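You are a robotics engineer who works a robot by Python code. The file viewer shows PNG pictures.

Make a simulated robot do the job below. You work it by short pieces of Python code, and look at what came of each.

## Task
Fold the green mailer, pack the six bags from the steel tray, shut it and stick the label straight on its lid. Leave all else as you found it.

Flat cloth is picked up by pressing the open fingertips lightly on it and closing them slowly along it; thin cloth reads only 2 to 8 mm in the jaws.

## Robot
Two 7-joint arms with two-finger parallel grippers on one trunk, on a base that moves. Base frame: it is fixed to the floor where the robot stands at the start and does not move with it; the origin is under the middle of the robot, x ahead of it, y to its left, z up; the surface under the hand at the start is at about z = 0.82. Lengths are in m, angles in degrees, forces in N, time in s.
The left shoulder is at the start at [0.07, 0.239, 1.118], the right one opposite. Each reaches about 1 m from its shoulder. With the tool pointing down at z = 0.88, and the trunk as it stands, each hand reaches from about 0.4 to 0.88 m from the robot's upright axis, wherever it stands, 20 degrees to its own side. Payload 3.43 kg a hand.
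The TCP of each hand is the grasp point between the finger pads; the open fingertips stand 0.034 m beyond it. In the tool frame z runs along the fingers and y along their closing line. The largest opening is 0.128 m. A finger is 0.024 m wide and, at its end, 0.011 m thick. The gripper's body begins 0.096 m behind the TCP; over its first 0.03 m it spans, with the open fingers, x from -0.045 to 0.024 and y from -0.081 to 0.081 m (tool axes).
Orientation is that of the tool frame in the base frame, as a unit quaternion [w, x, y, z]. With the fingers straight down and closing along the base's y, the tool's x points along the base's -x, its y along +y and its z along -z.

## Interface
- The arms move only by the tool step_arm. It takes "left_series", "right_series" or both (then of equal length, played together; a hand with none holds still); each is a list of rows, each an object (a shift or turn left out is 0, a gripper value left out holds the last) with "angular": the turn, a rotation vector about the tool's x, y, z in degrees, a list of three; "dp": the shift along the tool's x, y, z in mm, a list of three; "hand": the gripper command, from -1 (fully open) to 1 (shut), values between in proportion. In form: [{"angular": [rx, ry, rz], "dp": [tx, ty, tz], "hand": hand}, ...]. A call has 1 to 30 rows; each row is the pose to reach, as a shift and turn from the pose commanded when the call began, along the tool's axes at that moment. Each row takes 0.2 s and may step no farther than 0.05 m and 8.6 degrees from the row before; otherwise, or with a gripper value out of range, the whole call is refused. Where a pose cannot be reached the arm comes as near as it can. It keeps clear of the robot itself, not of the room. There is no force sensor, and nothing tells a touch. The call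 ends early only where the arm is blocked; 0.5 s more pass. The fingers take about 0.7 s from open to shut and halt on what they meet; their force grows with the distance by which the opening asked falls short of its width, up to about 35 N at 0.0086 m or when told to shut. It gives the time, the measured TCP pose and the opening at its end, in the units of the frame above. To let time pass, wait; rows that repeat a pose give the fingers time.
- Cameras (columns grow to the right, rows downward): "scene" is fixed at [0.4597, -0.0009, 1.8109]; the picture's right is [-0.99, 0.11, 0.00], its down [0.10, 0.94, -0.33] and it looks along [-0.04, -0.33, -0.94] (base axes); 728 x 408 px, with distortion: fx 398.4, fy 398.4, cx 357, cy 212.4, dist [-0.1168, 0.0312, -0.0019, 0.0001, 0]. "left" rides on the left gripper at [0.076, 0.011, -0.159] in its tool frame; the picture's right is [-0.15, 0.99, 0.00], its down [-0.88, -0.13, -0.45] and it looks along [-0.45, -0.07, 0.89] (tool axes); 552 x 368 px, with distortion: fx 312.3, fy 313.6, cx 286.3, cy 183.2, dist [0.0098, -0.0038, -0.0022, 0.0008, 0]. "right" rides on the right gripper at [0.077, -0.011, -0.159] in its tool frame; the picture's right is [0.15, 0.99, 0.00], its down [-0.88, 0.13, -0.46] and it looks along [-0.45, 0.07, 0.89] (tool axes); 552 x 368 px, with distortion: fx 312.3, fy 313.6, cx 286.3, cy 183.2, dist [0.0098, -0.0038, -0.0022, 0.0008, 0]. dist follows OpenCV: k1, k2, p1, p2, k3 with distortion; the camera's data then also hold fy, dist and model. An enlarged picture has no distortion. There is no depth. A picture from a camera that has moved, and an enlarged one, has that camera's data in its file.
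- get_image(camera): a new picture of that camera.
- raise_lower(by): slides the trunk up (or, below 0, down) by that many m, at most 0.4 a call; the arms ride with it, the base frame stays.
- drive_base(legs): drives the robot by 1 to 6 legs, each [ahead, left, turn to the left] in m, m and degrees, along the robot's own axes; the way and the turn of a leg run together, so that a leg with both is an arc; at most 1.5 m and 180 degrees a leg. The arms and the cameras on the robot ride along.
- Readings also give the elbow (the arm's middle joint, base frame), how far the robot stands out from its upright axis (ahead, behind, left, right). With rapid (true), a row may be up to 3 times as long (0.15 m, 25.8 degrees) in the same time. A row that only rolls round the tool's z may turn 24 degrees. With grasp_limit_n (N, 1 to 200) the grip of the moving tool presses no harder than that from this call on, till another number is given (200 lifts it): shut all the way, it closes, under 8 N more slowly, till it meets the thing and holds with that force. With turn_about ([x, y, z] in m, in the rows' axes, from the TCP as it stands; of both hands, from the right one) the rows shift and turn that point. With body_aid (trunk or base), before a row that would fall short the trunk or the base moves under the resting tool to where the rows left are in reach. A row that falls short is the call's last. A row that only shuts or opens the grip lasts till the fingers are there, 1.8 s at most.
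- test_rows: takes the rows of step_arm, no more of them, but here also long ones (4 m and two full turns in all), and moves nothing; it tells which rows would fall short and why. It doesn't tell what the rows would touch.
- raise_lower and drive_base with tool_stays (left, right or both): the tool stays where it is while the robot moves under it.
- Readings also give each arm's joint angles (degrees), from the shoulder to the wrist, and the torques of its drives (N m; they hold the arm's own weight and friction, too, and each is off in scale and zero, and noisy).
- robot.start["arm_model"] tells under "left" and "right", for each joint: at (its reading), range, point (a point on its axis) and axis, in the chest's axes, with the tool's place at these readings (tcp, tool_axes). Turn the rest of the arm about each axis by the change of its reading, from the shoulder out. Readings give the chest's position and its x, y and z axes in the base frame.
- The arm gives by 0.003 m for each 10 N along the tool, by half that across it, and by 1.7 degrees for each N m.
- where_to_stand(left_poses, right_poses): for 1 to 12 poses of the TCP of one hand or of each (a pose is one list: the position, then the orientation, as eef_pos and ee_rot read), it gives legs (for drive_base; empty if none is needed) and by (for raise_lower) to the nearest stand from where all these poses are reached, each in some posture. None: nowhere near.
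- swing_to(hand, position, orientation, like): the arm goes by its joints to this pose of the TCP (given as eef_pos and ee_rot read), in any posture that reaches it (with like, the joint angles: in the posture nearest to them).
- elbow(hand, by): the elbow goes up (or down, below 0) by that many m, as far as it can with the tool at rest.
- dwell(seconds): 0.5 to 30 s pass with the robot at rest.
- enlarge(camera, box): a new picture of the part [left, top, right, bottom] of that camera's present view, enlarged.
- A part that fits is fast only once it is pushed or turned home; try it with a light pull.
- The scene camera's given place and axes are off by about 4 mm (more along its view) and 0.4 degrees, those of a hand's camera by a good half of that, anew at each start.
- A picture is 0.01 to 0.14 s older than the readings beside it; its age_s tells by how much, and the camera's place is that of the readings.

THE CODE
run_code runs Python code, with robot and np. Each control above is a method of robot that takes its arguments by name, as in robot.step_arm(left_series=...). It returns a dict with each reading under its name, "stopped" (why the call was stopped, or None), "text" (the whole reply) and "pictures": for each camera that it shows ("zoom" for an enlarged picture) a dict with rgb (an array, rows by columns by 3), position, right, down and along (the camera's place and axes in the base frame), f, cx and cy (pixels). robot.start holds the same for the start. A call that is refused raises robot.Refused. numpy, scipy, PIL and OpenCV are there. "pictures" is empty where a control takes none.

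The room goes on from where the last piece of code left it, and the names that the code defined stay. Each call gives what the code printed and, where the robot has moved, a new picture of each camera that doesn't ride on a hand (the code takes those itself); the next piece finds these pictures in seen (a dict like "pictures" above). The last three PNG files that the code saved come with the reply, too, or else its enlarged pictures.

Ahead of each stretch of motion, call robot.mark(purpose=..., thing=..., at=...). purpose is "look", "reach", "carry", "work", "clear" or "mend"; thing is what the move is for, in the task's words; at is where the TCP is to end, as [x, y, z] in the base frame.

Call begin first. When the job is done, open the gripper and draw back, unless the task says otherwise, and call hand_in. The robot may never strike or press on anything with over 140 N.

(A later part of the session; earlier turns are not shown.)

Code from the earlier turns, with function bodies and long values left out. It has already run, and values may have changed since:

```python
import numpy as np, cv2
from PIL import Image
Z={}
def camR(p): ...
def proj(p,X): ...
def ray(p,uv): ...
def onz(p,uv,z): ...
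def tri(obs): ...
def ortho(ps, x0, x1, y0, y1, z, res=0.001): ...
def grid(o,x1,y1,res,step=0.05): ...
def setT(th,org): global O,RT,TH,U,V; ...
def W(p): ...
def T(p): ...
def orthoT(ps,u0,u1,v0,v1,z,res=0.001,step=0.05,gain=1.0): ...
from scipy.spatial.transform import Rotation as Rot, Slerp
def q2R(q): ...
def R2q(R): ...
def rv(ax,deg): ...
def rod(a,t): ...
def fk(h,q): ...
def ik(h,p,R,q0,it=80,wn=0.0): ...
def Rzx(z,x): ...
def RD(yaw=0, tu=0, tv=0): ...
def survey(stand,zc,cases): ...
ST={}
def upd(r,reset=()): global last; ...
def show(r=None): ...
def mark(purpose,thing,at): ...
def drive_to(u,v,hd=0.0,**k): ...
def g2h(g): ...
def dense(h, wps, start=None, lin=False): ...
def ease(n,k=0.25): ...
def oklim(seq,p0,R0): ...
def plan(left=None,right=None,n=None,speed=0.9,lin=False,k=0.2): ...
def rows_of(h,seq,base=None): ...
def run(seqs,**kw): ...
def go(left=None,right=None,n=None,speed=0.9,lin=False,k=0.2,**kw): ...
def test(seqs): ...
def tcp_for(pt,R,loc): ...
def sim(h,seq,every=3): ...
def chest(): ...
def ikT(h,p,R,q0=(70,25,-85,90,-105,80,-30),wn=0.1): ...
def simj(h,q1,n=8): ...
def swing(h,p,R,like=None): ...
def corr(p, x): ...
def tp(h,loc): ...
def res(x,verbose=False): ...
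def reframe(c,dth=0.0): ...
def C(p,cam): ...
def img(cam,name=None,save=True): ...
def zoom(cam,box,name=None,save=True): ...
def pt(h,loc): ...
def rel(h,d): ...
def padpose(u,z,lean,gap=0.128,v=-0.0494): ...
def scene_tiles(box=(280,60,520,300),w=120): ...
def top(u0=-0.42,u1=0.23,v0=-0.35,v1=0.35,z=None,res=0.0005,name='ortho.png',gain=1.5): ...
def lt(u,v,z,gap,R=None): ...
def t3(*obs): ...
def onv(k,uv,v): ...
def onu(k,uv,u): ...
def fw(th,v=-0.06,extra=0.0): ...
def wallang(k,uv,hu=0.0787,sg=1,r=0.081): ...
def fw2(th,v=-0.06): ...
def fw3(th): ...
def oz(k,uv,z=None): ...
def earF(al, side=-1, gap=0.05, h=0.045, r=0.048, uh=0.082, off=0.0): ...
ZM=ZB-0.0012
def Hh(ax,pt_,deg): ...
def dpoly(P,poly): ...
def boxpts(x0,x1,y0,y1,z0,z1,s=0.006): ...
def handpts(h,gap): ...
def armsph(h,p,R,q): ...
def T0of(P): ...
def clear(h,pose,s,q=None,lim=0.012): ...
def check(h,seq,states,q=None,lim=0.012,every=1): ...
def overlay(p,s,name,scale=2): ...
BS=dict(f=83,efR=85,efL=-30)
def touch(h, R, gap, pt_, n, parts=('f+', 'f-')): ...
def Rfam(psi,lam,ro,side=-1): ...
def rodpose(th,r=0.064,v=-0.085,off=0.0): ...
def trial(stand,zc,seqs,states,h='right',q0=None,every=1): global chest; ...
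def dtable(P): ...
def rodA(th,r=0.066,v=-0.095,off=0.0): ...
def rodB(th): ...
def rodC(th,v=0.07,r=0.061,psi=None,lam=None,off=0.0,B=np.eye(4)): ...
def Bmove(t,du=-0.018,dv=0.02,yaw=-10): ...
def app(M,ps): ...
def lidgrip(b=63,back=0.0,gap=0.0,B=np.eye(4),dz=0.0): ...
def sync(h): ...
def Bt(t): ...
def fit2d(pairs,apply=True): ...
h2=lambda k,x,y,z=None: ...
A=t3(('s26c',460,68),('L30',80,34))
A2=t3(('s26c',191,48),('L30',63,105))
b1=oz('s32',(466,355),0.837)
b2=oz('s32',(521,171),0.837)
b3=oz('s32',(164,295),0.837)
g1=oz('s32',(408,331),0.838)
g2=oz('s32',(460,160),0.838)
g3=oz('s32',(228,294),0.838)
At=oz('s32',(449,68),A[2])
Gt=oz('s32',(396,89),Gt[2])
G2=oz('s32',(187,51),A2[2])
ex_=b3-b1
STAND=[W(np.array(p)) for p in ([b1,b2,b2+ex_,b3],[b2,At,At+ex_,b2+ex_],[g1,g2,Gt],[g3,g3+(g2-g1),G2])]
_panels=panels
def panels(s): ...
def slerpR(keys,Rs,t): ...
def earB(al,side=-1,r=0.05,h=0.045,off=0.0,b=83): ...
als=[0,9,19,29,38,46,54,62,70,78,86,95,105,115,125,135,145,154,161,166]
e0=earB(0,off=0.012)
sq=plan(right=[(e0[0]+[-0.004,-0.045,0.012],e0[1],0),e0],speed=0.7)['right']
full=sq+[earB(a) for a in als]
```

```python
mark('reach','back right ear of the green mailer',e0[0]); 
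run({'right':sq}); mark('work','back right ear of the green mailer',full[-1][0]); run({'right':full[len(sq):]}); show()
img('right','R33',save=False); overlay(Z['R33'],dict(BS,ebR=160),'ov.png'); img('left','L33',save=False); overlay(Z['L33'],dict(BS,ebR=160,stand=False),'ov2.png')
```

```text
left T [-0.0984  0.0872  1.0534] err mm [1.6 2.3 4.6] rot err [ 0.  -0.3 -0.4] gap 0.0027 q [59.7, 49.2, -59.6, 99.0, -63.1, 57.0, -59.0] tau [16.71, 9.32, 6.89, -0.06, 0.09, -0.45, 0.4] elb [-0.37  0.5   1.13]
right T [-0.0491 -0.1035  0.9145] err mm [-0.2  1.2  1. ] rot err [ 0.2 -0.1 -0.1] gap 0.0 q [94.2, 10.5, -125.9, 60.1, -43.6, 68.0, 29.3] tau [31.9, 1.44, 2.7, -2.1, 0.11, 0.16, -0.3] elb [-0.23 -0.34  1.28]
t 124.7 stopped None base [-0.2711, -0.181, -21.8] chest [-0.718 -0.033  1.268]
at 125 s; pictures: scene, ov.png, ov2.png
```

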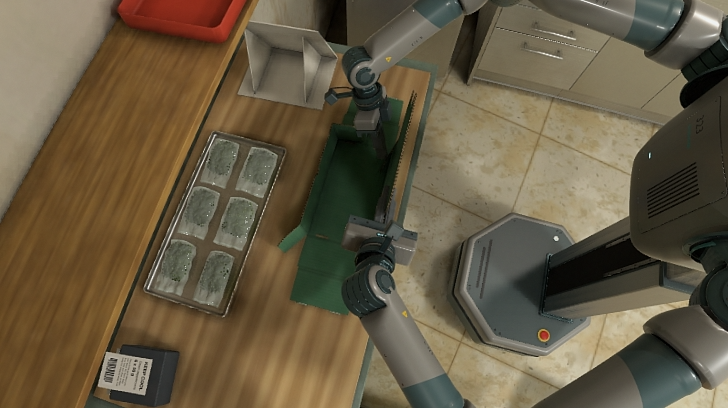

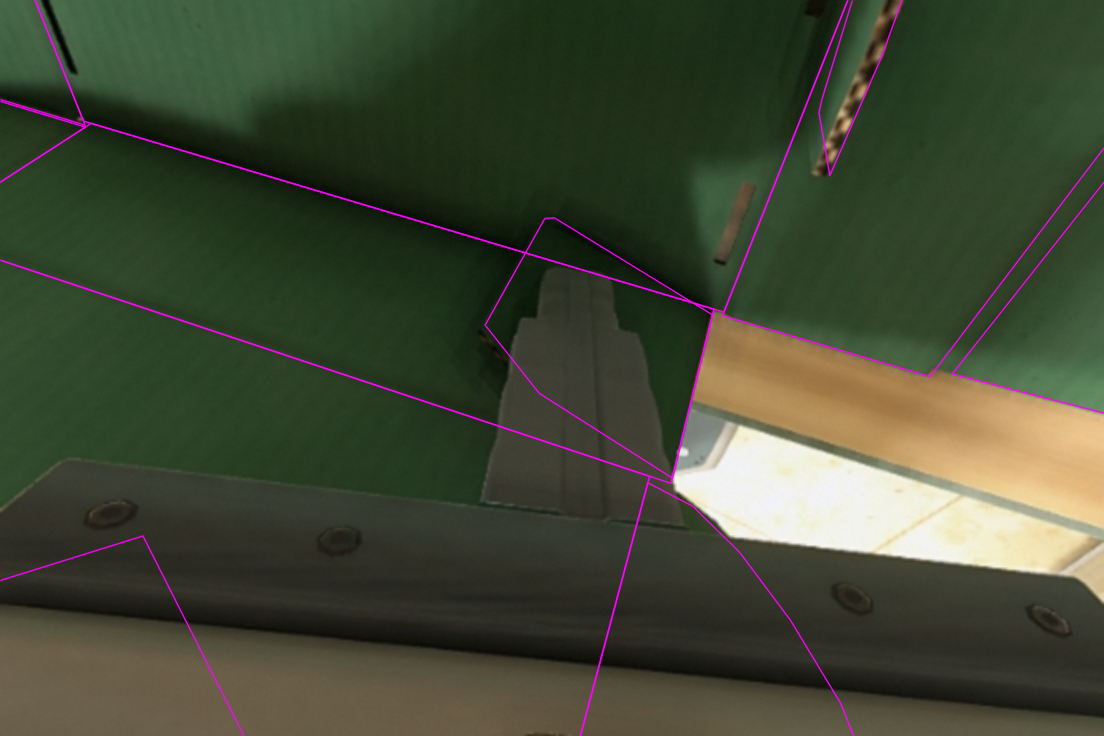

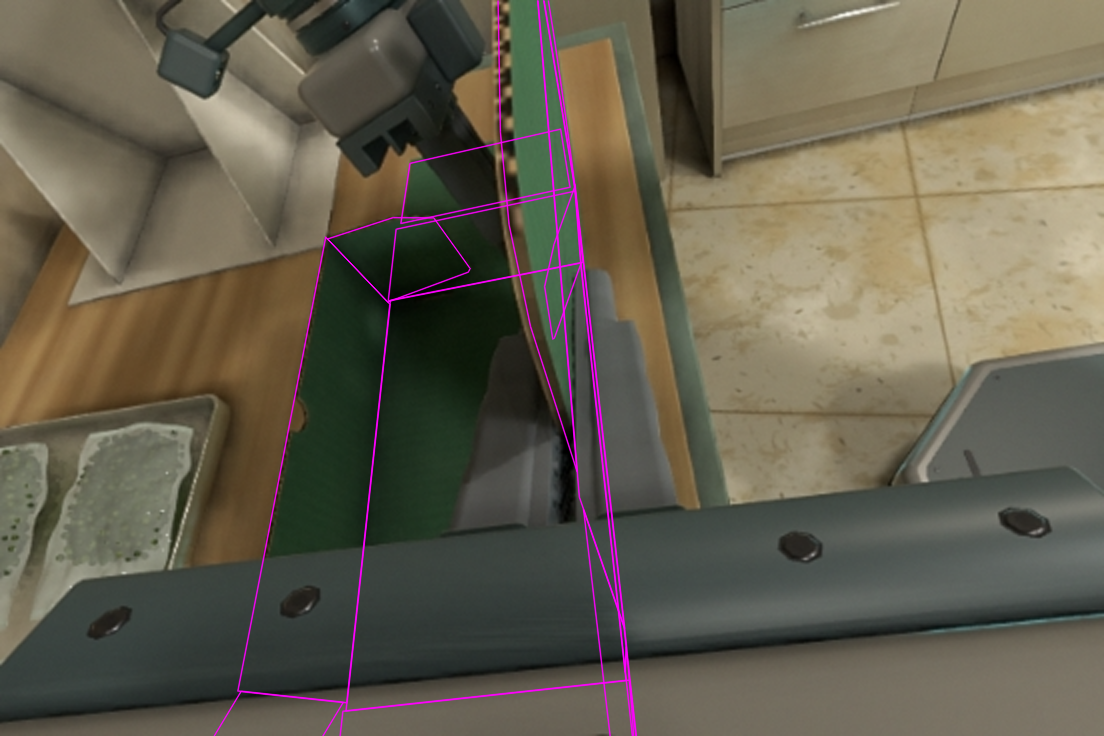

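```python
_hp=handpts
def handpts(h,gap):
    o=_hp(h,gap); o['motor']=boxpts(-.064,-.04,-.032,.032,-.125,-.185); return o
BS.update(ebR=81)
def RS(lean,side=-1): return RD(180*side,0,lean*side)
def tipc(v,h,lean,side=-1,u=0.0,gap=0.0):
    R=RS(lean,side); return (np.array([u,v,ZM+h])-R[:,2]*0.034,R,gap)
wr=[earB(150),earB(125,h=0.048),earB(100,h=0.052),earB(78,h=0.056,off=0.004)]
wr=[(w[0],slerpR([0,1],[RD(-180,15,-15),RD(-180,8,-25)],i/3),0.0) for i,w in enumerate(wr)]
wr[1]=(wr[1][0]+[-0.002,0.002,0],)+wr[1][1:]; wr[2]=(wr[2][0]+[-0.001,0.002,0],)+wr[2][1:]; wr[3]=(wr[3][0]+[-0.001,0.004,0],)+wr[3][1:]
wr+=[tipc(-0.25,0.06,32,u=-0.008),tipc(-0.335,0.045,35)]
s1=plan(right=wr,speed=0.6)['right']
pL,RLc=ST['left']
def Lroll(ro,db,dz=0.0):
    p,R,g=app(Hh([-1,0,0],[0,0.146,ZM],ro)@Hh([0,1,0],[-0.0787,0,ZM],db),(pL,RLc,0.0)); return (p+[0,0,dz],R,0.0)
tt=ease(5,0.4)
s2={'left':[Lroll(6*t,4*t,0.002*t) for t in tt],'right':[tipc(-0.335-0.003*np.sin(np.pi*t),0.045-0.025*t,35) for t in tt]}
test({'right':s1+s2['right']}); check('right',s1+s2['right'],BS,lim=0.008,every=2)
mark('reach','right side flap of the green mailer',tipc(-0.305,0.02,35)[0])
run({'right':s1}); run(s2); show()
Bm=Hh([-1,0,0],[0,0.146,ZM],6); BS.update(b=86)
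img('right','R34',save=False); overlay(Z['R34'],dict(BS,B=Bm,oL=6,stand=False),'ov.png'); s_=zoom('scene',[280,50,470,230],'s34',save=False); overlay(s_,dict(BS,B=Bm,oL=6),'ov2.png')
```

```text
16 rows: every row is in reach
r 0 [-0.039 -0.113  0.914] [  93   11 -126   58  -44   68   27] 
r 2 [-0.03  -0.161  0.921] [  94   21 -123   64  -44   61   22] f+/ebR:0 f-/ebR:0
r 4 [-0.032 -0.212  0.922] [  94   30 -122   71  -45   56   18] 
r 6 [-0.009 -0.263  0.923] [  91   35 -118   67  -43   55   10] 
r 8 [-0.002 -0.316  0.917] [  88   38 -115   60  -40   60    1] 
r 10 [ 0.    -0.355  0.907] [  85   39 -114   54  -38   64   -5] 
r 12 [ 0.    -0.357  0.898] [  84   38 -113   52  -38   64   -6] 
r 14 [ 0.    -0.356  0.885] [  83   37 -113   51  -37   64   -7] 
r 15 [ 0.    -0.355  0.882] [  83   37 -113   51  -37   64   -7] 
left T [-0.0829  0.1065  1.0625] err mm [ 2.  -1.3  5.5] rot err [ 0.9 -0.4 -0. ] gap 0.0027 q [58.0, 48.6, -56.2, 92.3, -55.2, 61.2, -64.0] tau [15.48, 11.42, 5.7, -2.02, -0.44, 0.25, 0.16] elb [-0.37  0.5   1.12]
right T [-0.001  -0.3546  0.8819] err mm [-1.  -0.1 -0.2] rot err [ 0.2 -0.2  0.1] gap 0.0 q [83.2, 38.2, -112.7, 53.8, -38.8, 62.5, -5.3] tau [28.86, 2.07, 3.16, -0.59, 0.32, -0.24, -0.22] elb [-0.31 -0.53  1.22]
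t 129.8 stopped None base [-0.2711, -0.181, -21.8] chest [-0.718 -0.036  1.268]
at 130 s; pictures: scene, ov.png, ov2.png
```

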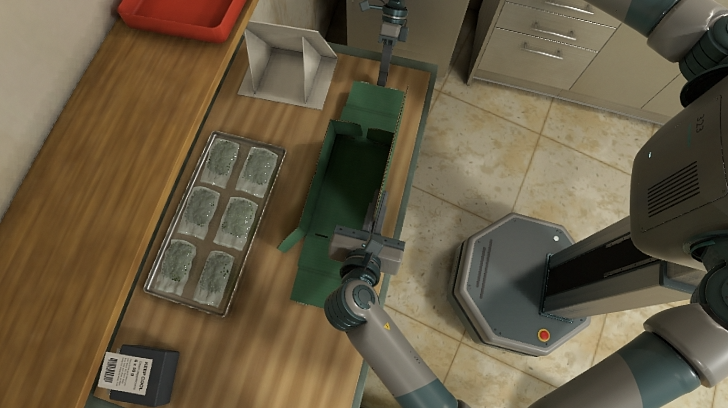

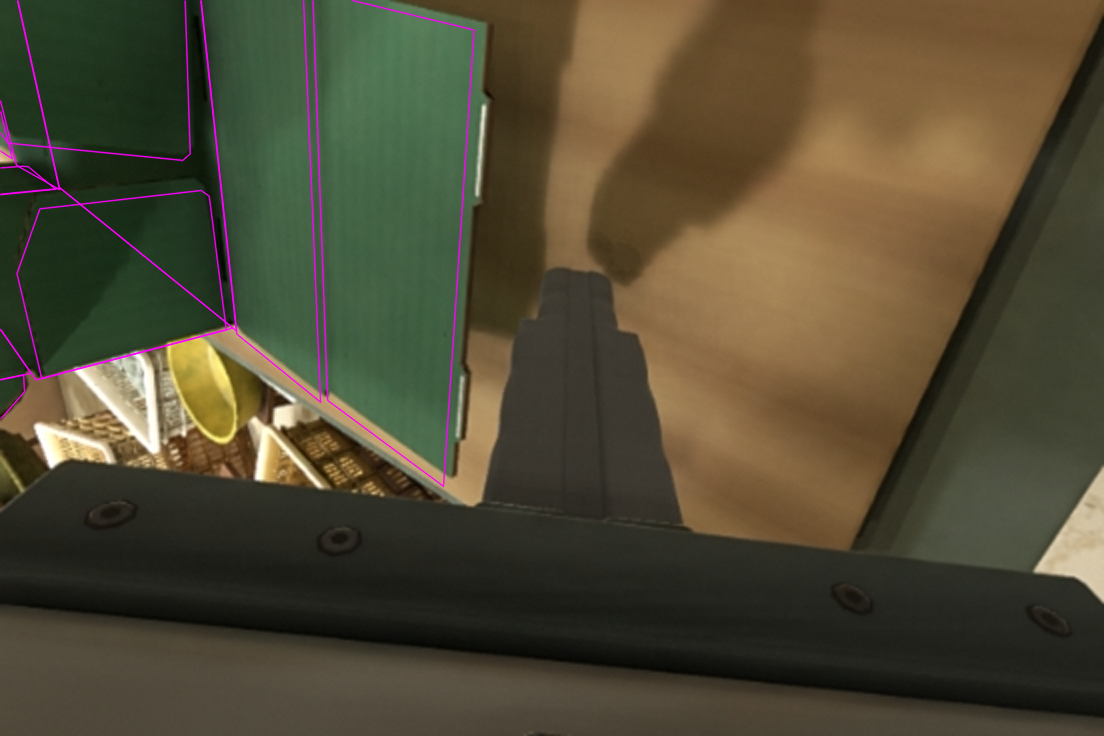

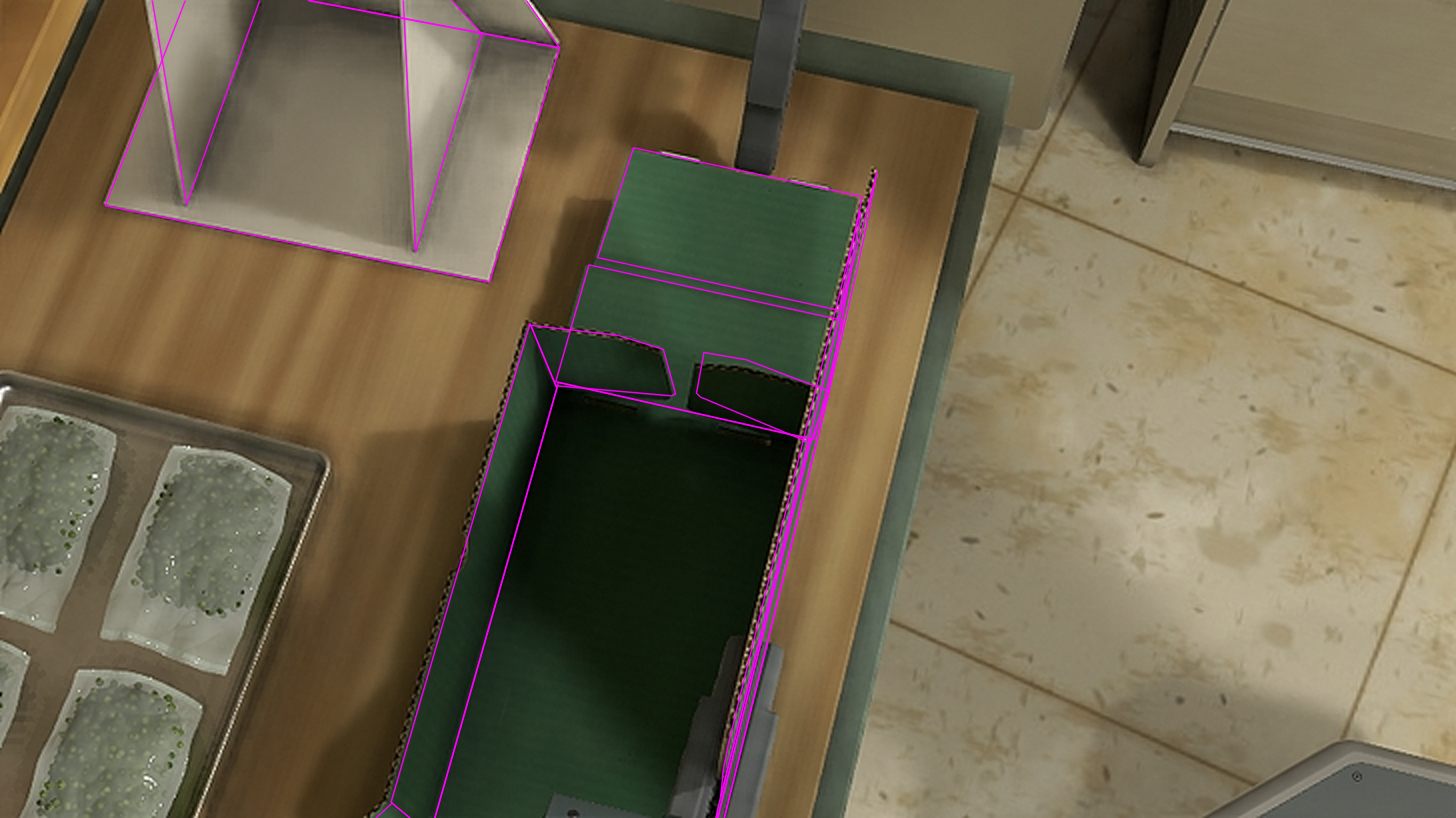

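```python
BS.update(ebR=89)
def flapA(th,side=-1,u=0.0):
    t=np.radians(th); ph=np.interp(th,[15,55,90],[35,35,22]); f=np.radians(ph)
    E=0.165*np.array([np.cos(t),np.sin(t)])-0.022*np.array([np.sin(f),np.cos(f)]) if th<=55 else 0.143*np.array([np.cos(t),np.sin(t)])
    c=E+0.0105*np.array([np.cos(f),-np.sin(f)]); return tipc(side*(0.146+c[0]),c[1],ph,side,u)
def flapB(be,side=-1,u=0.0,m=None,r2=None):
    h='right' if side<0 else 'left'; inner='f-' if side<0 else 'f+'; n_='R' if side<0 else 'L'
    P=_panels({'o'+n_:90,'i'+n_:be})['i'+n_]; a=(P[0]+P[3])/2; d=(P[1]+P[2])/2-a; d/=np.linalg.norm(d)
    nrm=np.array([0,side*np.cos(np.radians(be)),np.sin(np.radians(be))])
    r2=np.interp(be,[0,100,165],[0.055,0.052,0.062]) if r2 is None else r2
    lean=np.interp(be,[0,90,135,160],[22,22,9,0]); R=RS(lean,side); c=a+d*r2+nrm*0.0014; c[0]=u
    p0=touch(h,R,0.0,c,nrm,parts=(inner,)); out=np.array([0,side*np.cos(np.radians(lean)),-np.sin(np.radians(lean))])
    m=np.interp(be,[60,110,140],[0.009,0.003,0.001]) if m is None else m
    g=(np.array([u,side*0.1474,ZM+0.081])-p0)@out+m; g=max(g,0)*np.interp(be,[10,55],[0,1])
    return (p0+out*g/2,R,g)
for be in (0,30,60,90,110,135,150,165): print(be,flapB(be)[0],round(flapB(be)[2],4))
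print(flapA(15)[0],flapA(90)[0])
s3={'right':[tipc(-0.325,0.02,35),tipc(-0.313,0.02,35),tipc(-0.306,0.02,35)],'left':[Lroll(6,4,0.002)]*3}
for t,th in zip(ease(5,0.4),(14,16,18,21,25)):
    s3['left'].append(Lroll(6*(1-t),4,0.002*(1-t))); s3['right'].append(flapA(th))
for th in (31,38,46,55,64,73,81,87,90): s3['left'].append(Lroll(0,4)); s3['right'].append(flapA(th))
test(s3); check('right',s3['right'][7:],[dict(BS,oR=t) for t in (25,31,38,46,55,64,73,81,87,90)],lim=0.008,every=2)
mark('work','right side wall of the green mailer',s3['right'][-1][0])
run(s3); show()
st=dict(BS,oR=85,iR=8,stand=False)
img('right','R35',save=False); overlay(Z['R35'],st,'ov.png'); img('left','L35',save=False); overlay(Z['L35'],st,'ov2.png')
```

```text
0 [ 0.     -0.1694  1.0054] 0.0
30 [ 0.     -0.1487  0.9952] 0.0216
60 [ 0.     -0.1442  0.9663] 0.0622
90 [ 0.     -0.1331  0.9412] 0.0568
110 [ 0.     -0.1279  0.9281] 0.0506
135 [ 0.     -0.1268  0.9098] 0.0416
150 [ 0.     -0.1299  0.9   ] 0.0351
165 [ 0.     -0.1357  0.8912] 0.0254
[ 0.     -0.3209  0.8807] [ 0.     -0.1685  1.0048]
17 rows: every row is in reach
r 0 [ 0.    -0.311  0.908] [  86   37 -114   59  -40   60    1] f-/iR:1
r 2 [ 0.    -0.292  0.94 ] [  90   37 -114   63  -40   59    5] f-/iR:1
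r 4 [ 0.    -0.256  0.973] [  93   36 -115   67  -41   58   11] f-/iR:0
r 6 [ 0.    -0.213  0.996] [  99   31 -120   71  -45   56   21] f-/iR:0
r 8 [ 0.    -0.176  1.004] [ 102   25 -123   72  -48   55   28] f-/iR:0
r 9 [ 0.    -0.168  1.005] [ 103   24 -123   72  -48   55   29] f-/iR:0
left T [-0.0842  0.0867  1.0537] err mm [0.8 1.7 3.9] rot err [-0.3 -0.4  0. ] gap 0.0027 q [61.0, 47.1, -59.7, 94.4, -61.2, 60.1, -57.9] tau [17.09, 8.68, 6.69, 0.32, -0.02, 0.0, 0.53] elb [-0.36  0.49  1.13]
right T [ 0.0007 -0.1663  1.005 ] err mm [0.7 2.1 0.2] rot err [ 0.  -0.1 -0.1] gap 0.0 q [103.9, 23.8, -124.4, 73.2, -47.5, 54.5, 29.5] tau [31.17, -0.73, 4.28, -2.13, 0.14, -0.63, -0.25] elb [-0.27 -0.43  1.35]
t 133.7 stopped None base [-0.2711, -0.181, -21.8] chest [-0.719 -0.034  1.267]
at 134 s; pictures: scene, ov.png, ov2.png
```

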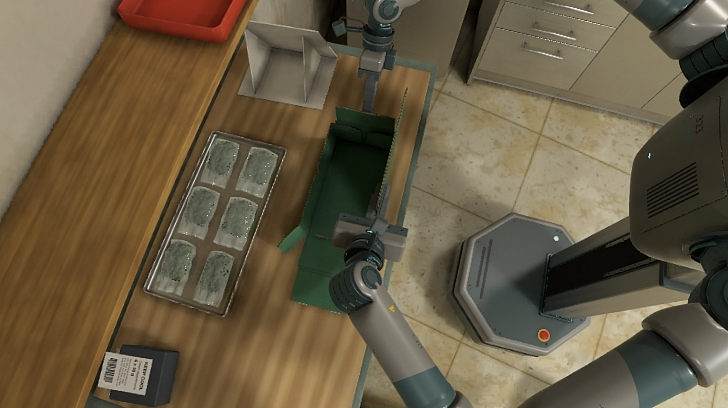

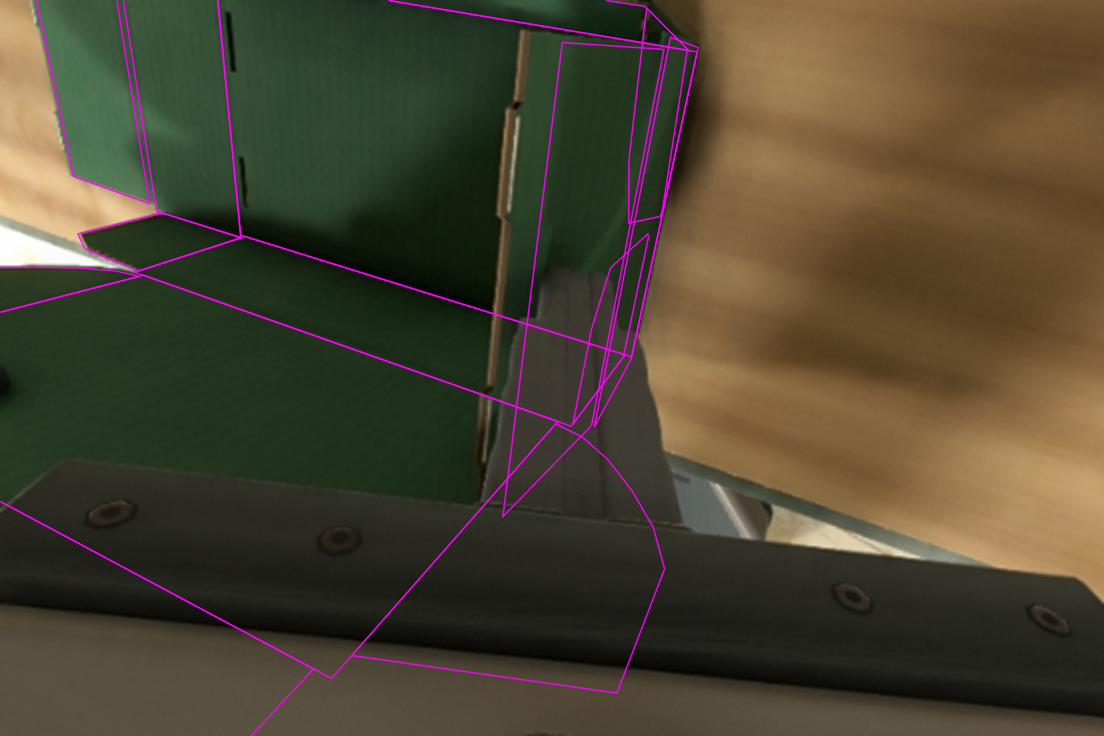

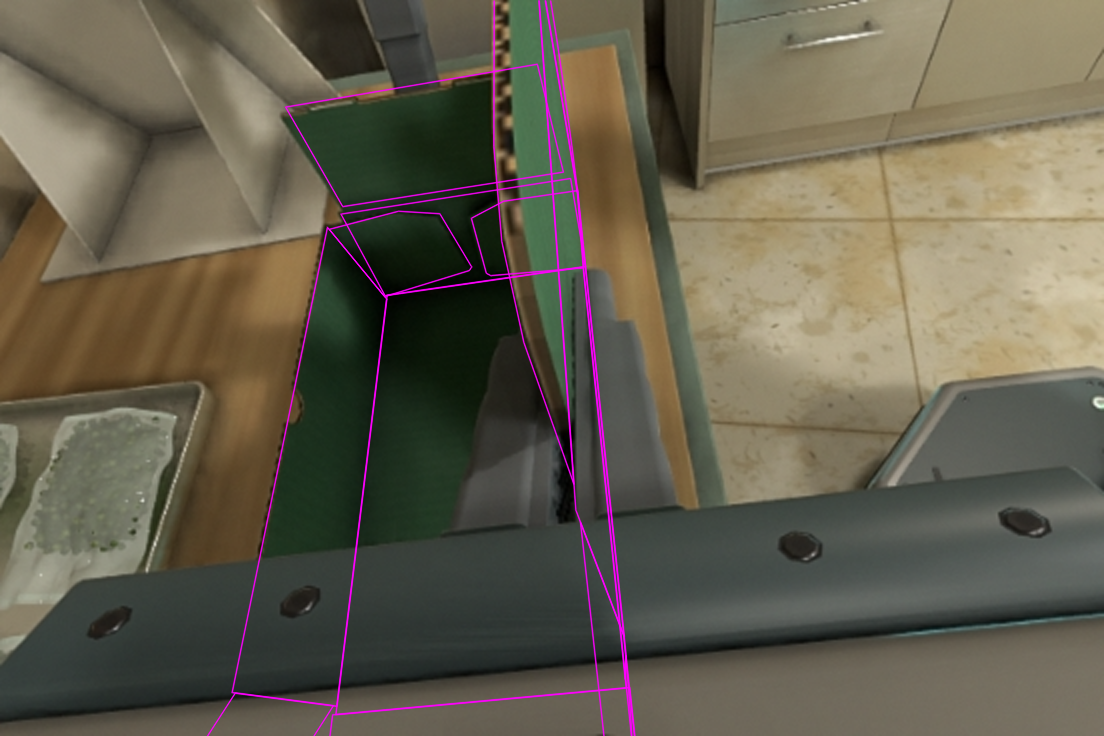

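```python
seq=[flapB(b) for b in (8,18,28,38,48,58,68,78,88,97,105,112)]
check('right',seq,[dict(BS,oR=90,iR=b) for b in (8,18,28,38,48,58,68,78,88,97,105,112)],lim=0.006,every=3)
mark('work','right inner wall of the green mailer',flapB(170)[0])
run({'right':seq}); show()
st=dict(BS,oR=90,iR=110,stand=False)
img('right','R36',save=False); overlay(Z['R36'],st,'ov.png'); img('left','L36',save=False); overlay(Z['L36'],st,'ov2.png'); zoom('scene',[310,80,420,190],'s36')
```

```text
r 0 [ 0.    -0.161  1.005] [ 103   23 -124   72  -47   55   29] f-/iR:1
r 3 [ 0.    -0.147  0.989] [ 102   22 -124   71  -48   53   30] f-/iR:1
r 6 [ 0.    -0.14   0.959] [  99   21 -125   70  -48   51   29] f-/iR:1
r 9 [ 0.    -0.131  0.937] [  98   18 -126   69  -49   50   31] f+/efR:1 f+/ebR:2 f+/oR:1 f-/iR:1
r 11 [ 0.    -0.128  0.927] [  98   15 -129   68  -51   51   34] f+/efR:0 f+/ebR:0 f+/oR:0 f-/iR:1
left T [-0.0846  0.0869  1.0539] err mm [0.4 2.  4.1] rot err [-0.2 -0.2  0.2] gap 0.0027 q [61.0, 47.0, -59.7, 94.0, -61.0, 60.2, -58.1] tau [17.66, 7.39, 6.78, 0.75, 0.05, -0.36, 0.27] elb [-0.36  0.49  1.13]
right T [-0.0002 -0.1271  0.9314] err mm [-0.2  0.5  4.8] rot err [-0.4 -0.  -0.1] gap 0.0536 q [99.2, 15.2, -128.4, 68.8, -52.1, 51.2, 35.1] tau [24.35, -4.26, 2.52, 0.16, 0.44, -1.44, -0.23] elb [-0.24 -0.37  1.32]
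t 136.9 stopped None base [-0.2711, -0.181, -21.8] chest [-0.719 -0.034  1.268]
at 137 s; pictures: scene, ov.png, ov2.png, s36.png
```

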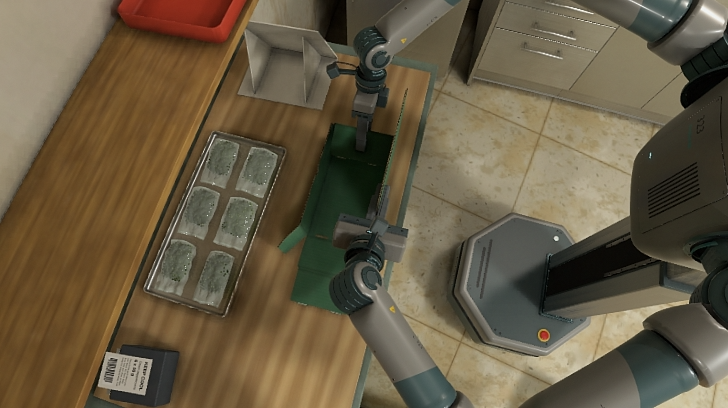

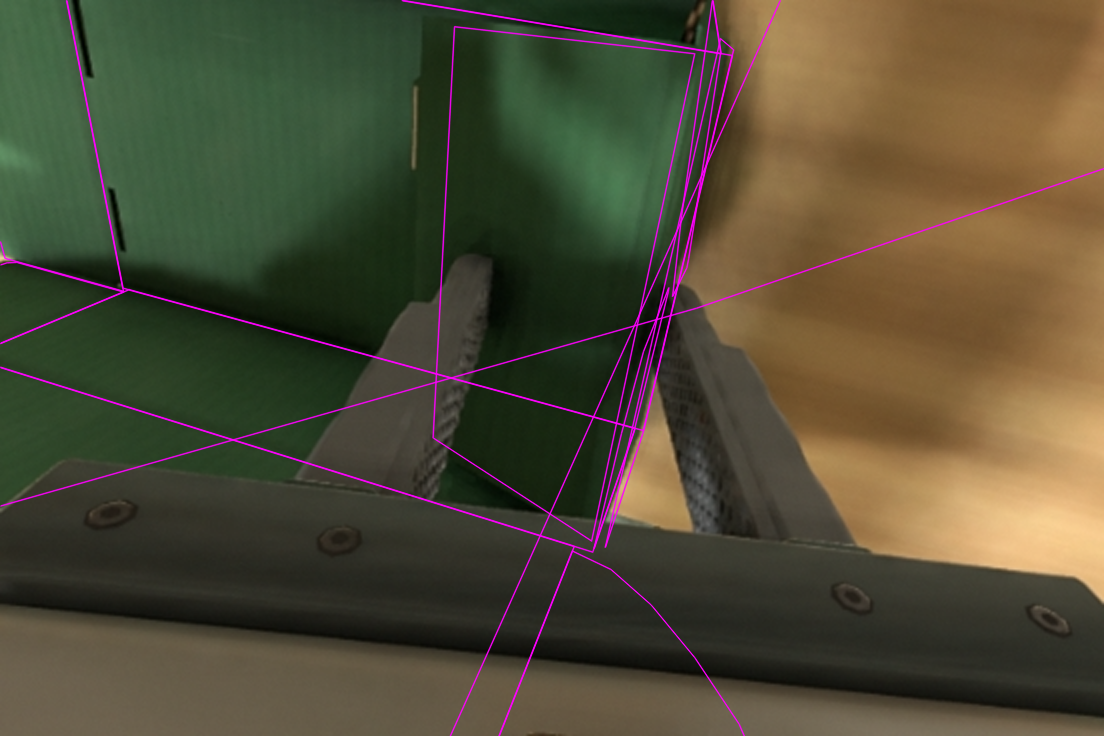

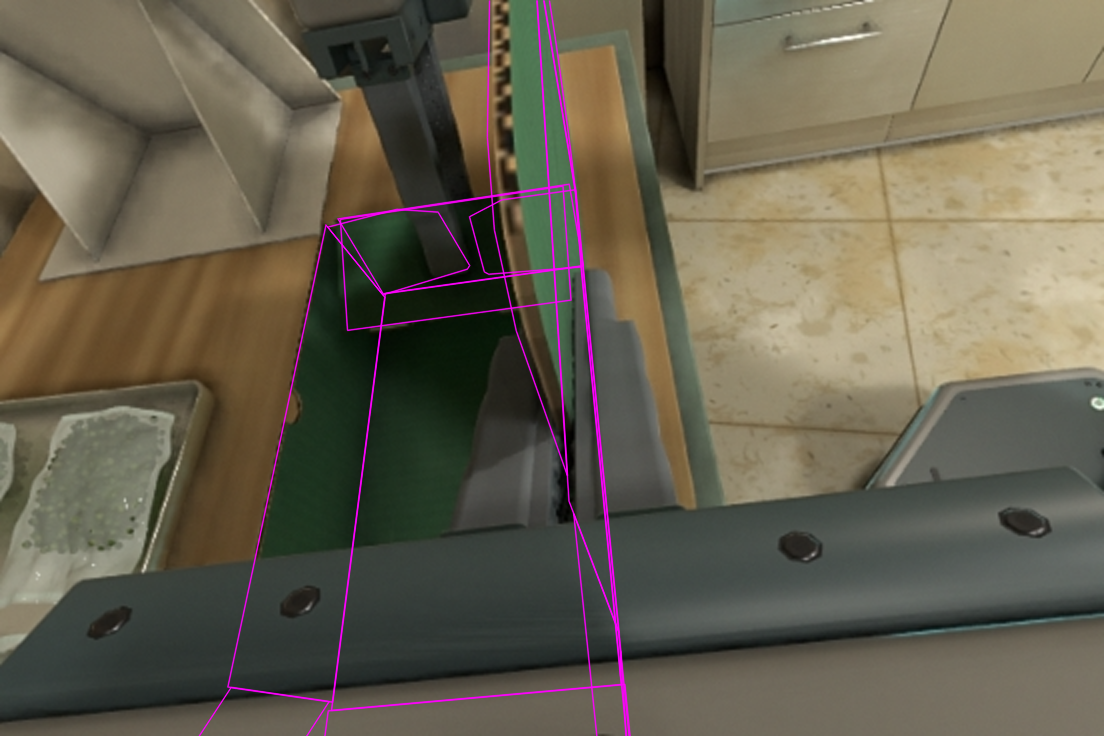

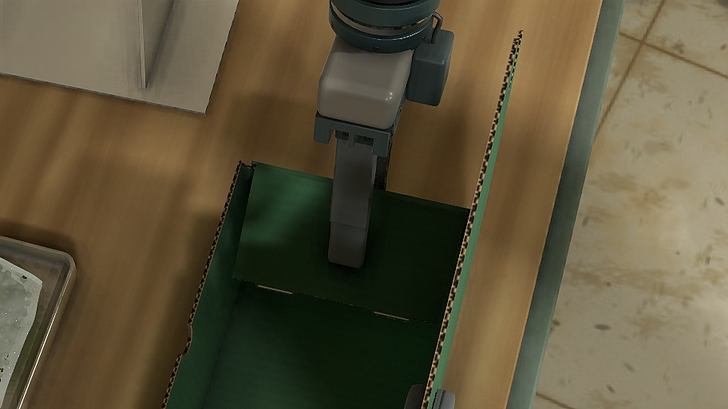

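```python
def bright(k,g=2.2): Image.fromarray(np.clip(255*(Z[k]['rgb']/255.)**0.8*g*0.8,0,255).astype(np.uint8)).save(k+'.png')
zoom('right',[280,0,420,120],'r36a',save=False); bright('r36a'); zoom('right',[270,110,410,280],'r36b',save=False); bright('r36b'); zoom('left',[140,60,300,190],'l36',save=False); bright('l36')
```

```text
at 137 s; pictures: r36a.png, r36b.png, l36.png
```

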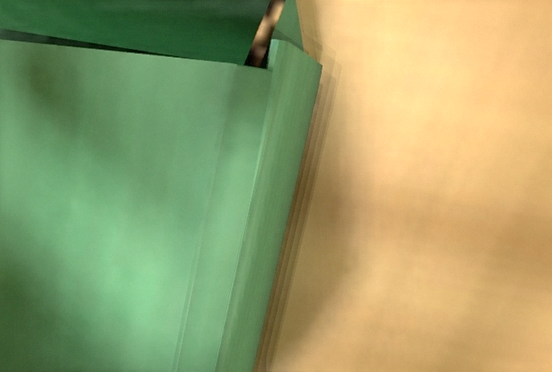

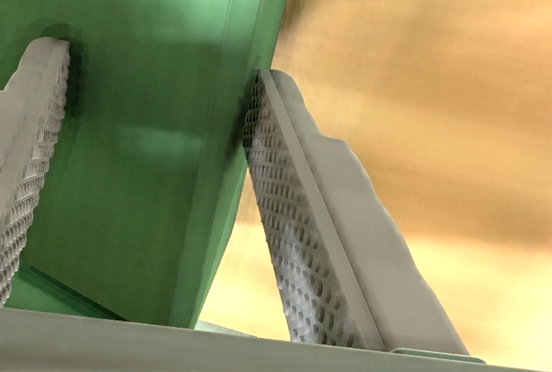

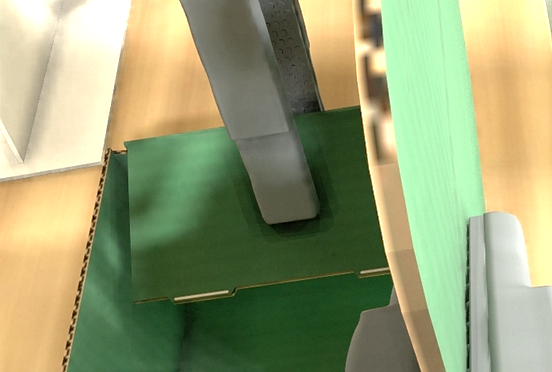

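```python
def flapB(be,side=-1,u=0.0,m=None,r2=None):
    h='right' if side<0 else 'left'; inner='f-' if side<0 else 'f+'; n_='R' if side<0 else 'L'
    P=_panels({'o'+n_:90,'i'+n_:be})['i'+n_]; a=(P[0]+P[3])/2; d=(P[1]+P[2])/2-a; d/=np.linalg.norm(d)
    nrm=np.array([0,side*np.cos(np.radians(be)),np.sin(np.radians(be))])
    r2=np.interp(be,[0,100,165],[0.055,0.052,0.062]) if r2 is None else r2
    lean=np.interp(be,[0,90,135,155],[22,22,7,0]); R=RS(lean,side); c=a+d*r2+nrm*0.0014; c[0]=u
    p0=touch(h,R,0.0,c,nrm,parts=(inner,)); out=np.array([0,side*np.cos(np.radians(lean)),-np.sin(np.radians(lean))])
    m=np.interp(be,[60,110,140],[0.006,0.003,0.0015]) if m is None else m
    tip=p0+R[:,2]*0.034; g=(0.1474+m-side*tip[1])/np.cos(np.radians(lean)); g=max(g,0)*np.interp(be,[10,55],[0,1])
    return (p0+out*g/2,R,g)
bes=(114,121,128,135,142,148,154,159,162)
seq=[flapB(b) for b in bes]; print([round(s[2],4) for s in seq])
seq=[(s[0],s[1],seq[max(i-1,0)][2]) for i,s in enumerate(seq)]+[seq[-1]]
run({'right':seq}); show()
st=dict(BS,oR=90,iR=160,stand=False)
img('right','R37',save=False); bright('R37',1.8); zoom('left',[140,60,300,190],'l37',save=False); bright('l37'); zoom('scene',[310,100,420,170],'s37',save=False); bright('s37')
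```

```text
[np.float64(0.0574), np.float64(0.0551), np.float64(0.0521), np.float64(0.0484), np.float64(0.0441), np.float64(0.0401), np.float64(0.0355), np.float64(0.0314), np.float64(0.0287)]
left T [-0.0841  0.0866  1.0541] err mm [0.8 1.6 4.3] rot err [-0.3 -0.2  0.1] gap 0.0025 q [60.7, 47.0, -59.7, 94.2, -61.1, 60.0, -58.2] tau [16.99, 8.05, 6.44, -0.07, -0.18, 0.4, 0.06] elb [-0.36  0.49  1.13]
right T [-0.0003 -0.1314  0.8933] err mm [-0.3  3.2  0.3] rot err [0.1 0.1 0.1] gap 0.0295 q [94.9, 9.4, -126.5, 64.5, -68.0, 60.6, 46.2] tau [30.75, -0.72, 2.91, -1.98, 0.04, -0.43, -0.29] elb [-0.23 -0.33  1.29]
t 139.4 stopped None base [-0.2711, -0.181, -21.8] chest [-0.717 -0.034  1.271]
at 139 s; pictures: scene, R37.png, l37.png, s37.png
```

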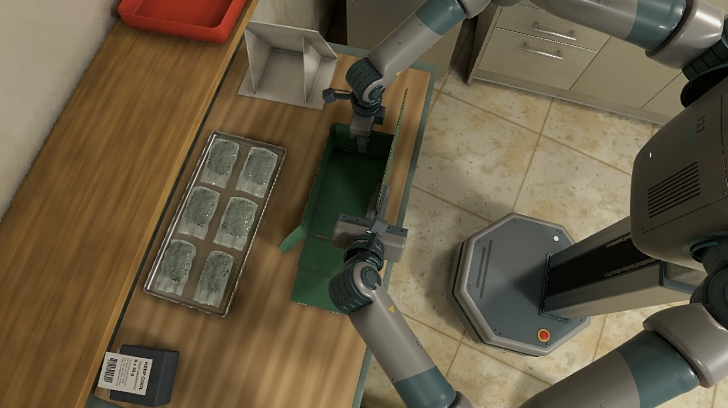

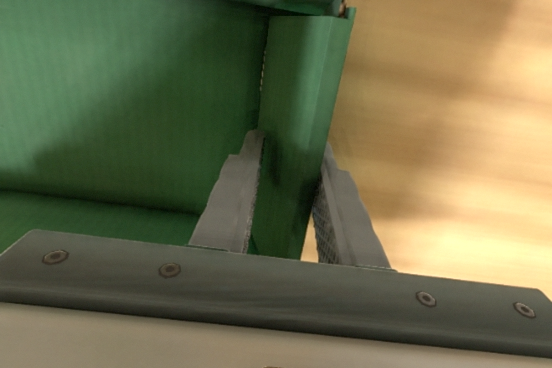

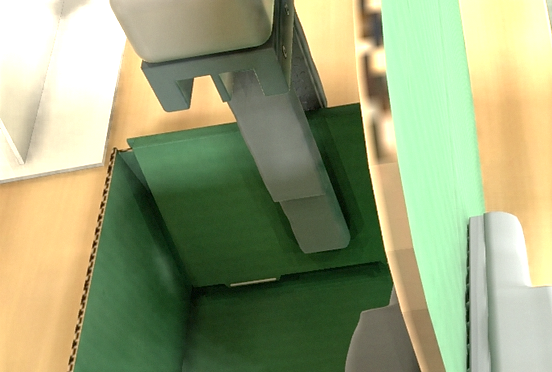

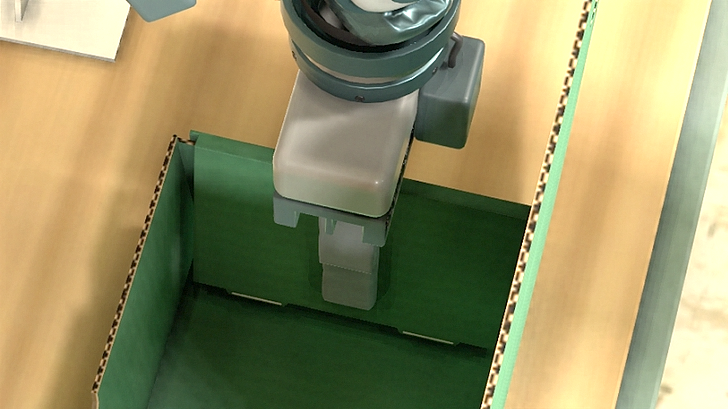

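```python
R_=RS(0); z_=ST['right'][0][2]
seq=[(np.array([0,-0.1495+g/2,z_-dz]),R_,gc) for g,gc,dz in ((0.024,0.0287,0.0005),(0.019,0.024,0.001),(0.014,0.019,0.002),(0.011,0.014,0.002),(0.011,0.009,0.002),(0.011,0.0,0.002),(0.011,0.0,0.002))]
run({'right':seq}); show()
img('right','R38',save=False); bright('R38',1.8); zoom('left',[140,60,300,190],'l38',save=False); bright('l38'); zoom('scene',[310,100,420,170],'s38',save=False); bright('s38')
```

```text
left T [-0.0844  0.087   1.0542] err mm [0.6 2.1 4.4] rot err [-0.5 -0.2  0.1] gap 0.0025 q [60.5, 47.0, -59.6, 94.1, -60.9, 59.8, -58.4] tau [18.02, 8.5, 5.85, 1.3, -0.39, 0.33, 0.24] elb [-0.36  0.49  1.13]
right T [-0.0001 -0.1406  0.894 ] err mm [-0.1  3.4  3. ] rot err [-0.3 -0.3  0.2] gap 0.0086 q [95.0, 10.1, -126.8, 65.0, -68.5, 60.3, 46.1] tau [28.0, -0.95, 2.95, -2.32, 0.37, -0.19, -0.42] elb [-0.24 -0.34  1.29]
t 141.4 stopped None base [-0.2711, -0.181, -21.8] chest [-0.719 -0.034  1.27 ]
at 141 s; pictures: scene, R38.png, l38.png, s38.png
```

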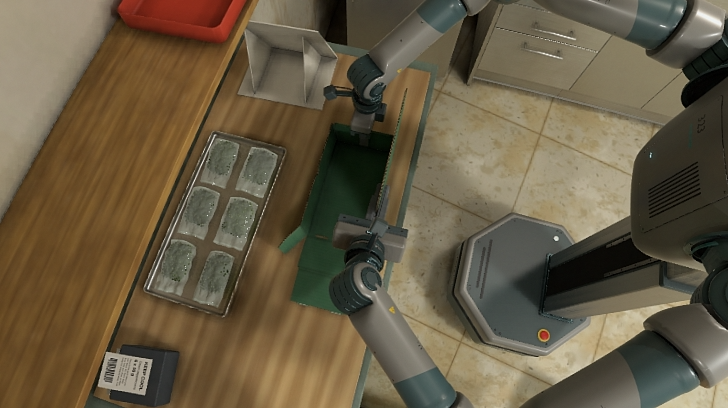

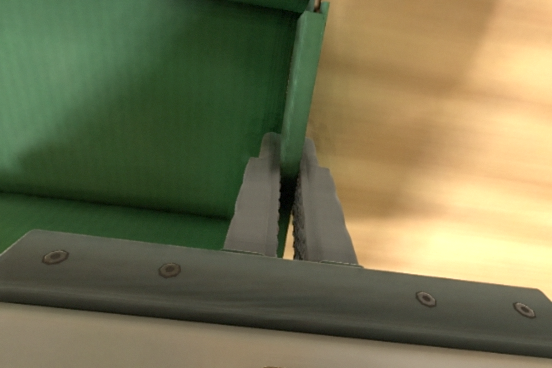

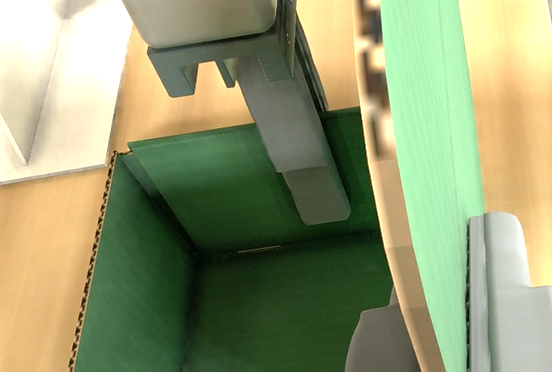

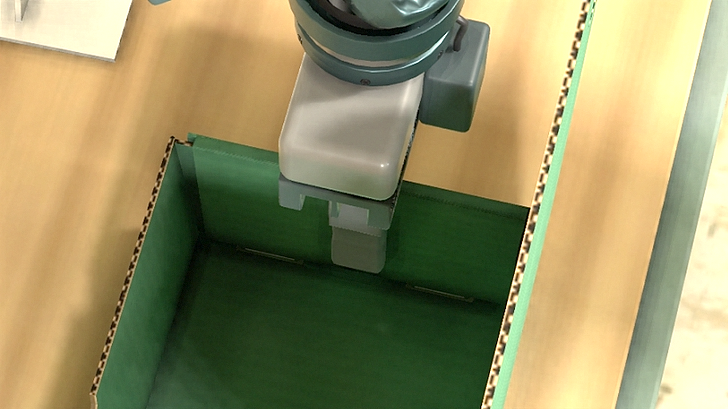

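```python
zoom('scene',[335,125,400,160],'s38b',save=False)
p_=ST['right'][0]+[0,0.002,0]
seq=[(p_+[0,0,-d],R_,0.0) for d in (0.0,0.003,0.006,0.009,0.012,0.015,0.017,0.017)]
mark('work','right inner wall of the green mailer (press it home)',seq[-1][0])
run({'right':seq},grasp_limit_n=18); show()
zoom('scene',[335,125,400,160],'s39',save=False); Z['cmp']={'rgb':np.vstack([Z['s38b']['rgb'],Z['s39']['rgb']])}; bright('cmp',2.6)
zoom('left',[160,90,260,160],'l39',save=False); bright('l39',2.6)
```

```text
left T [-0.0858  0.0881  1.0542] err mm [-0.8  3.2  4.4] rot err [-0.4 -0.4  0.4] gap 0.0027 q [60.5, 46.9, -59.6, 93.9, -61.0, 59.9, -58.5] tau [18.17, 7.26, 6.7, 0.76, 0.28, 0.08, 0.43] elb [-0.36  0.49  1.13]
right T [ 0.0025 -0.141   0.8858] err mm [ 2.5  1.  11.8] rot err [-0.1 -0.5 -0. ] gap 0.0094 q [94.1, 9.8, -126.8, 63.9, -68.9, 60.0, 46.0] tau [17.29, -2.28, -0.42, 1.44, 0.54, -1.56, -0.03] elb [-0.24 -0.33  1.28]
t 143.5 stopped None base [-0.2711, -0.181, -21.8] chest [-0.721 -0.033  1.271]
at 144 s; pictures: scene, cmp.png, l39.png
```

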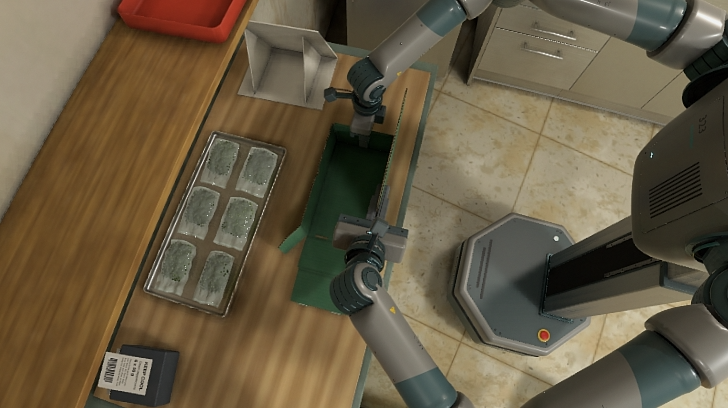

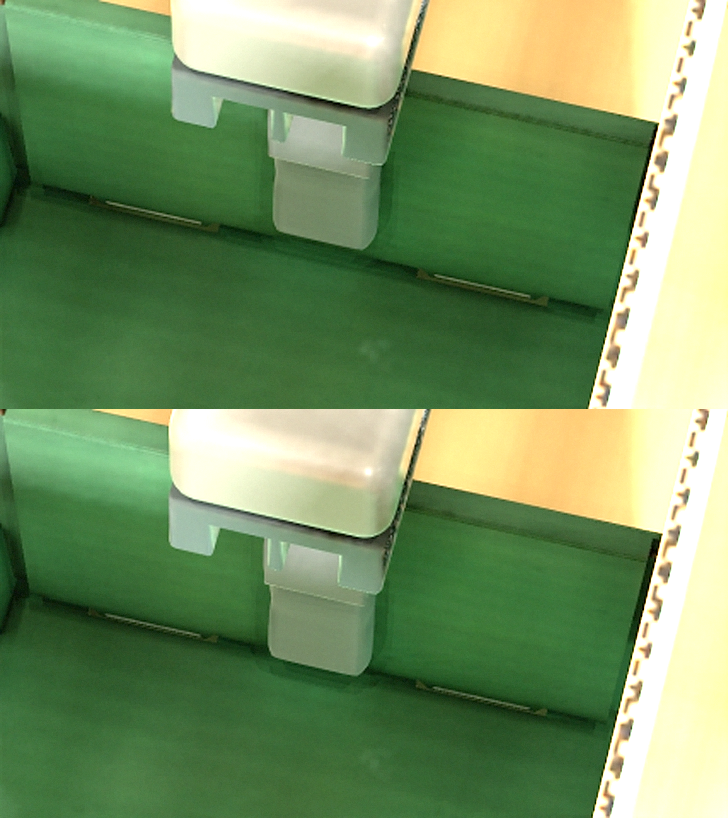

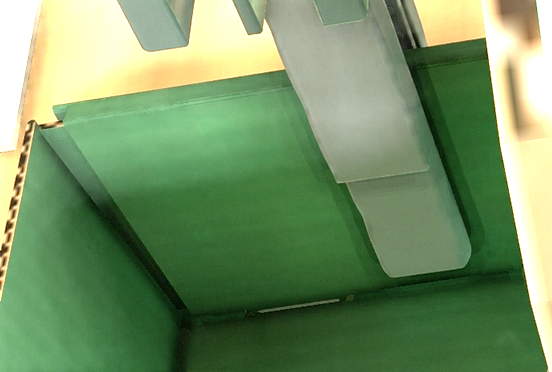

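```python
p_=ST['right'][0]; pm=ST['right_m'][0]
seq=[(np.array([0,-0.142,pm[2]-0.005]),R_,0.0),(np.array([0,-0.142,pm[2]-0.002]),R_,0.0),(np.array([0,-0.142,pm[2]-0.001]),R_,0.024),(np.array([0,-0.142,pm[2]-0.001]),R_,0.024)]
run({'right':seq}); show()
zoom('scene',[335,125,400,160],'s40',save=False); bright('s40',2.6)
zoom('left',[160,90,260,160],'l40',save=False); bright('l40',2.6); zoom('right',[220,0,360,140],'r40',save=False); bright('r40',2.2)
```

```text
left T [-0.0846  0.0865  1.0536] err mm [0.3 1.6 3.8] rot err [-0.5 -0.3 -0.3] gap 0.0027 q [60.7, 46.9, -59.6, 94.1, -60.9, 60.1, -58.5] tau [16.57, 9.16, 7.37, 0.31, 0.37, -0.41, 0.28] elb [-0.36  0.49  1.13]
right T [-0.0002 -0.1407  0.8837] err mm [-0.2  1.3 -1.1] rot err [ 0.2 -0.2 -0. ] gap 0.0241 q [94.2, 10.1, -126.8, 64.9, -69.0, 59.6, 46.4] tau [31.58, 1.24, 2.74, -1.97, -0.34, -0.33, -0.26] elb [-0.23 -0.33  1.28]
t 145.5 stopped None base [-0.2711, -0.181, -21.8] chest [-0.718 -0.035  1.269]
at 146 s; pictures: scene, s40.png, l40.png, r40.png
```

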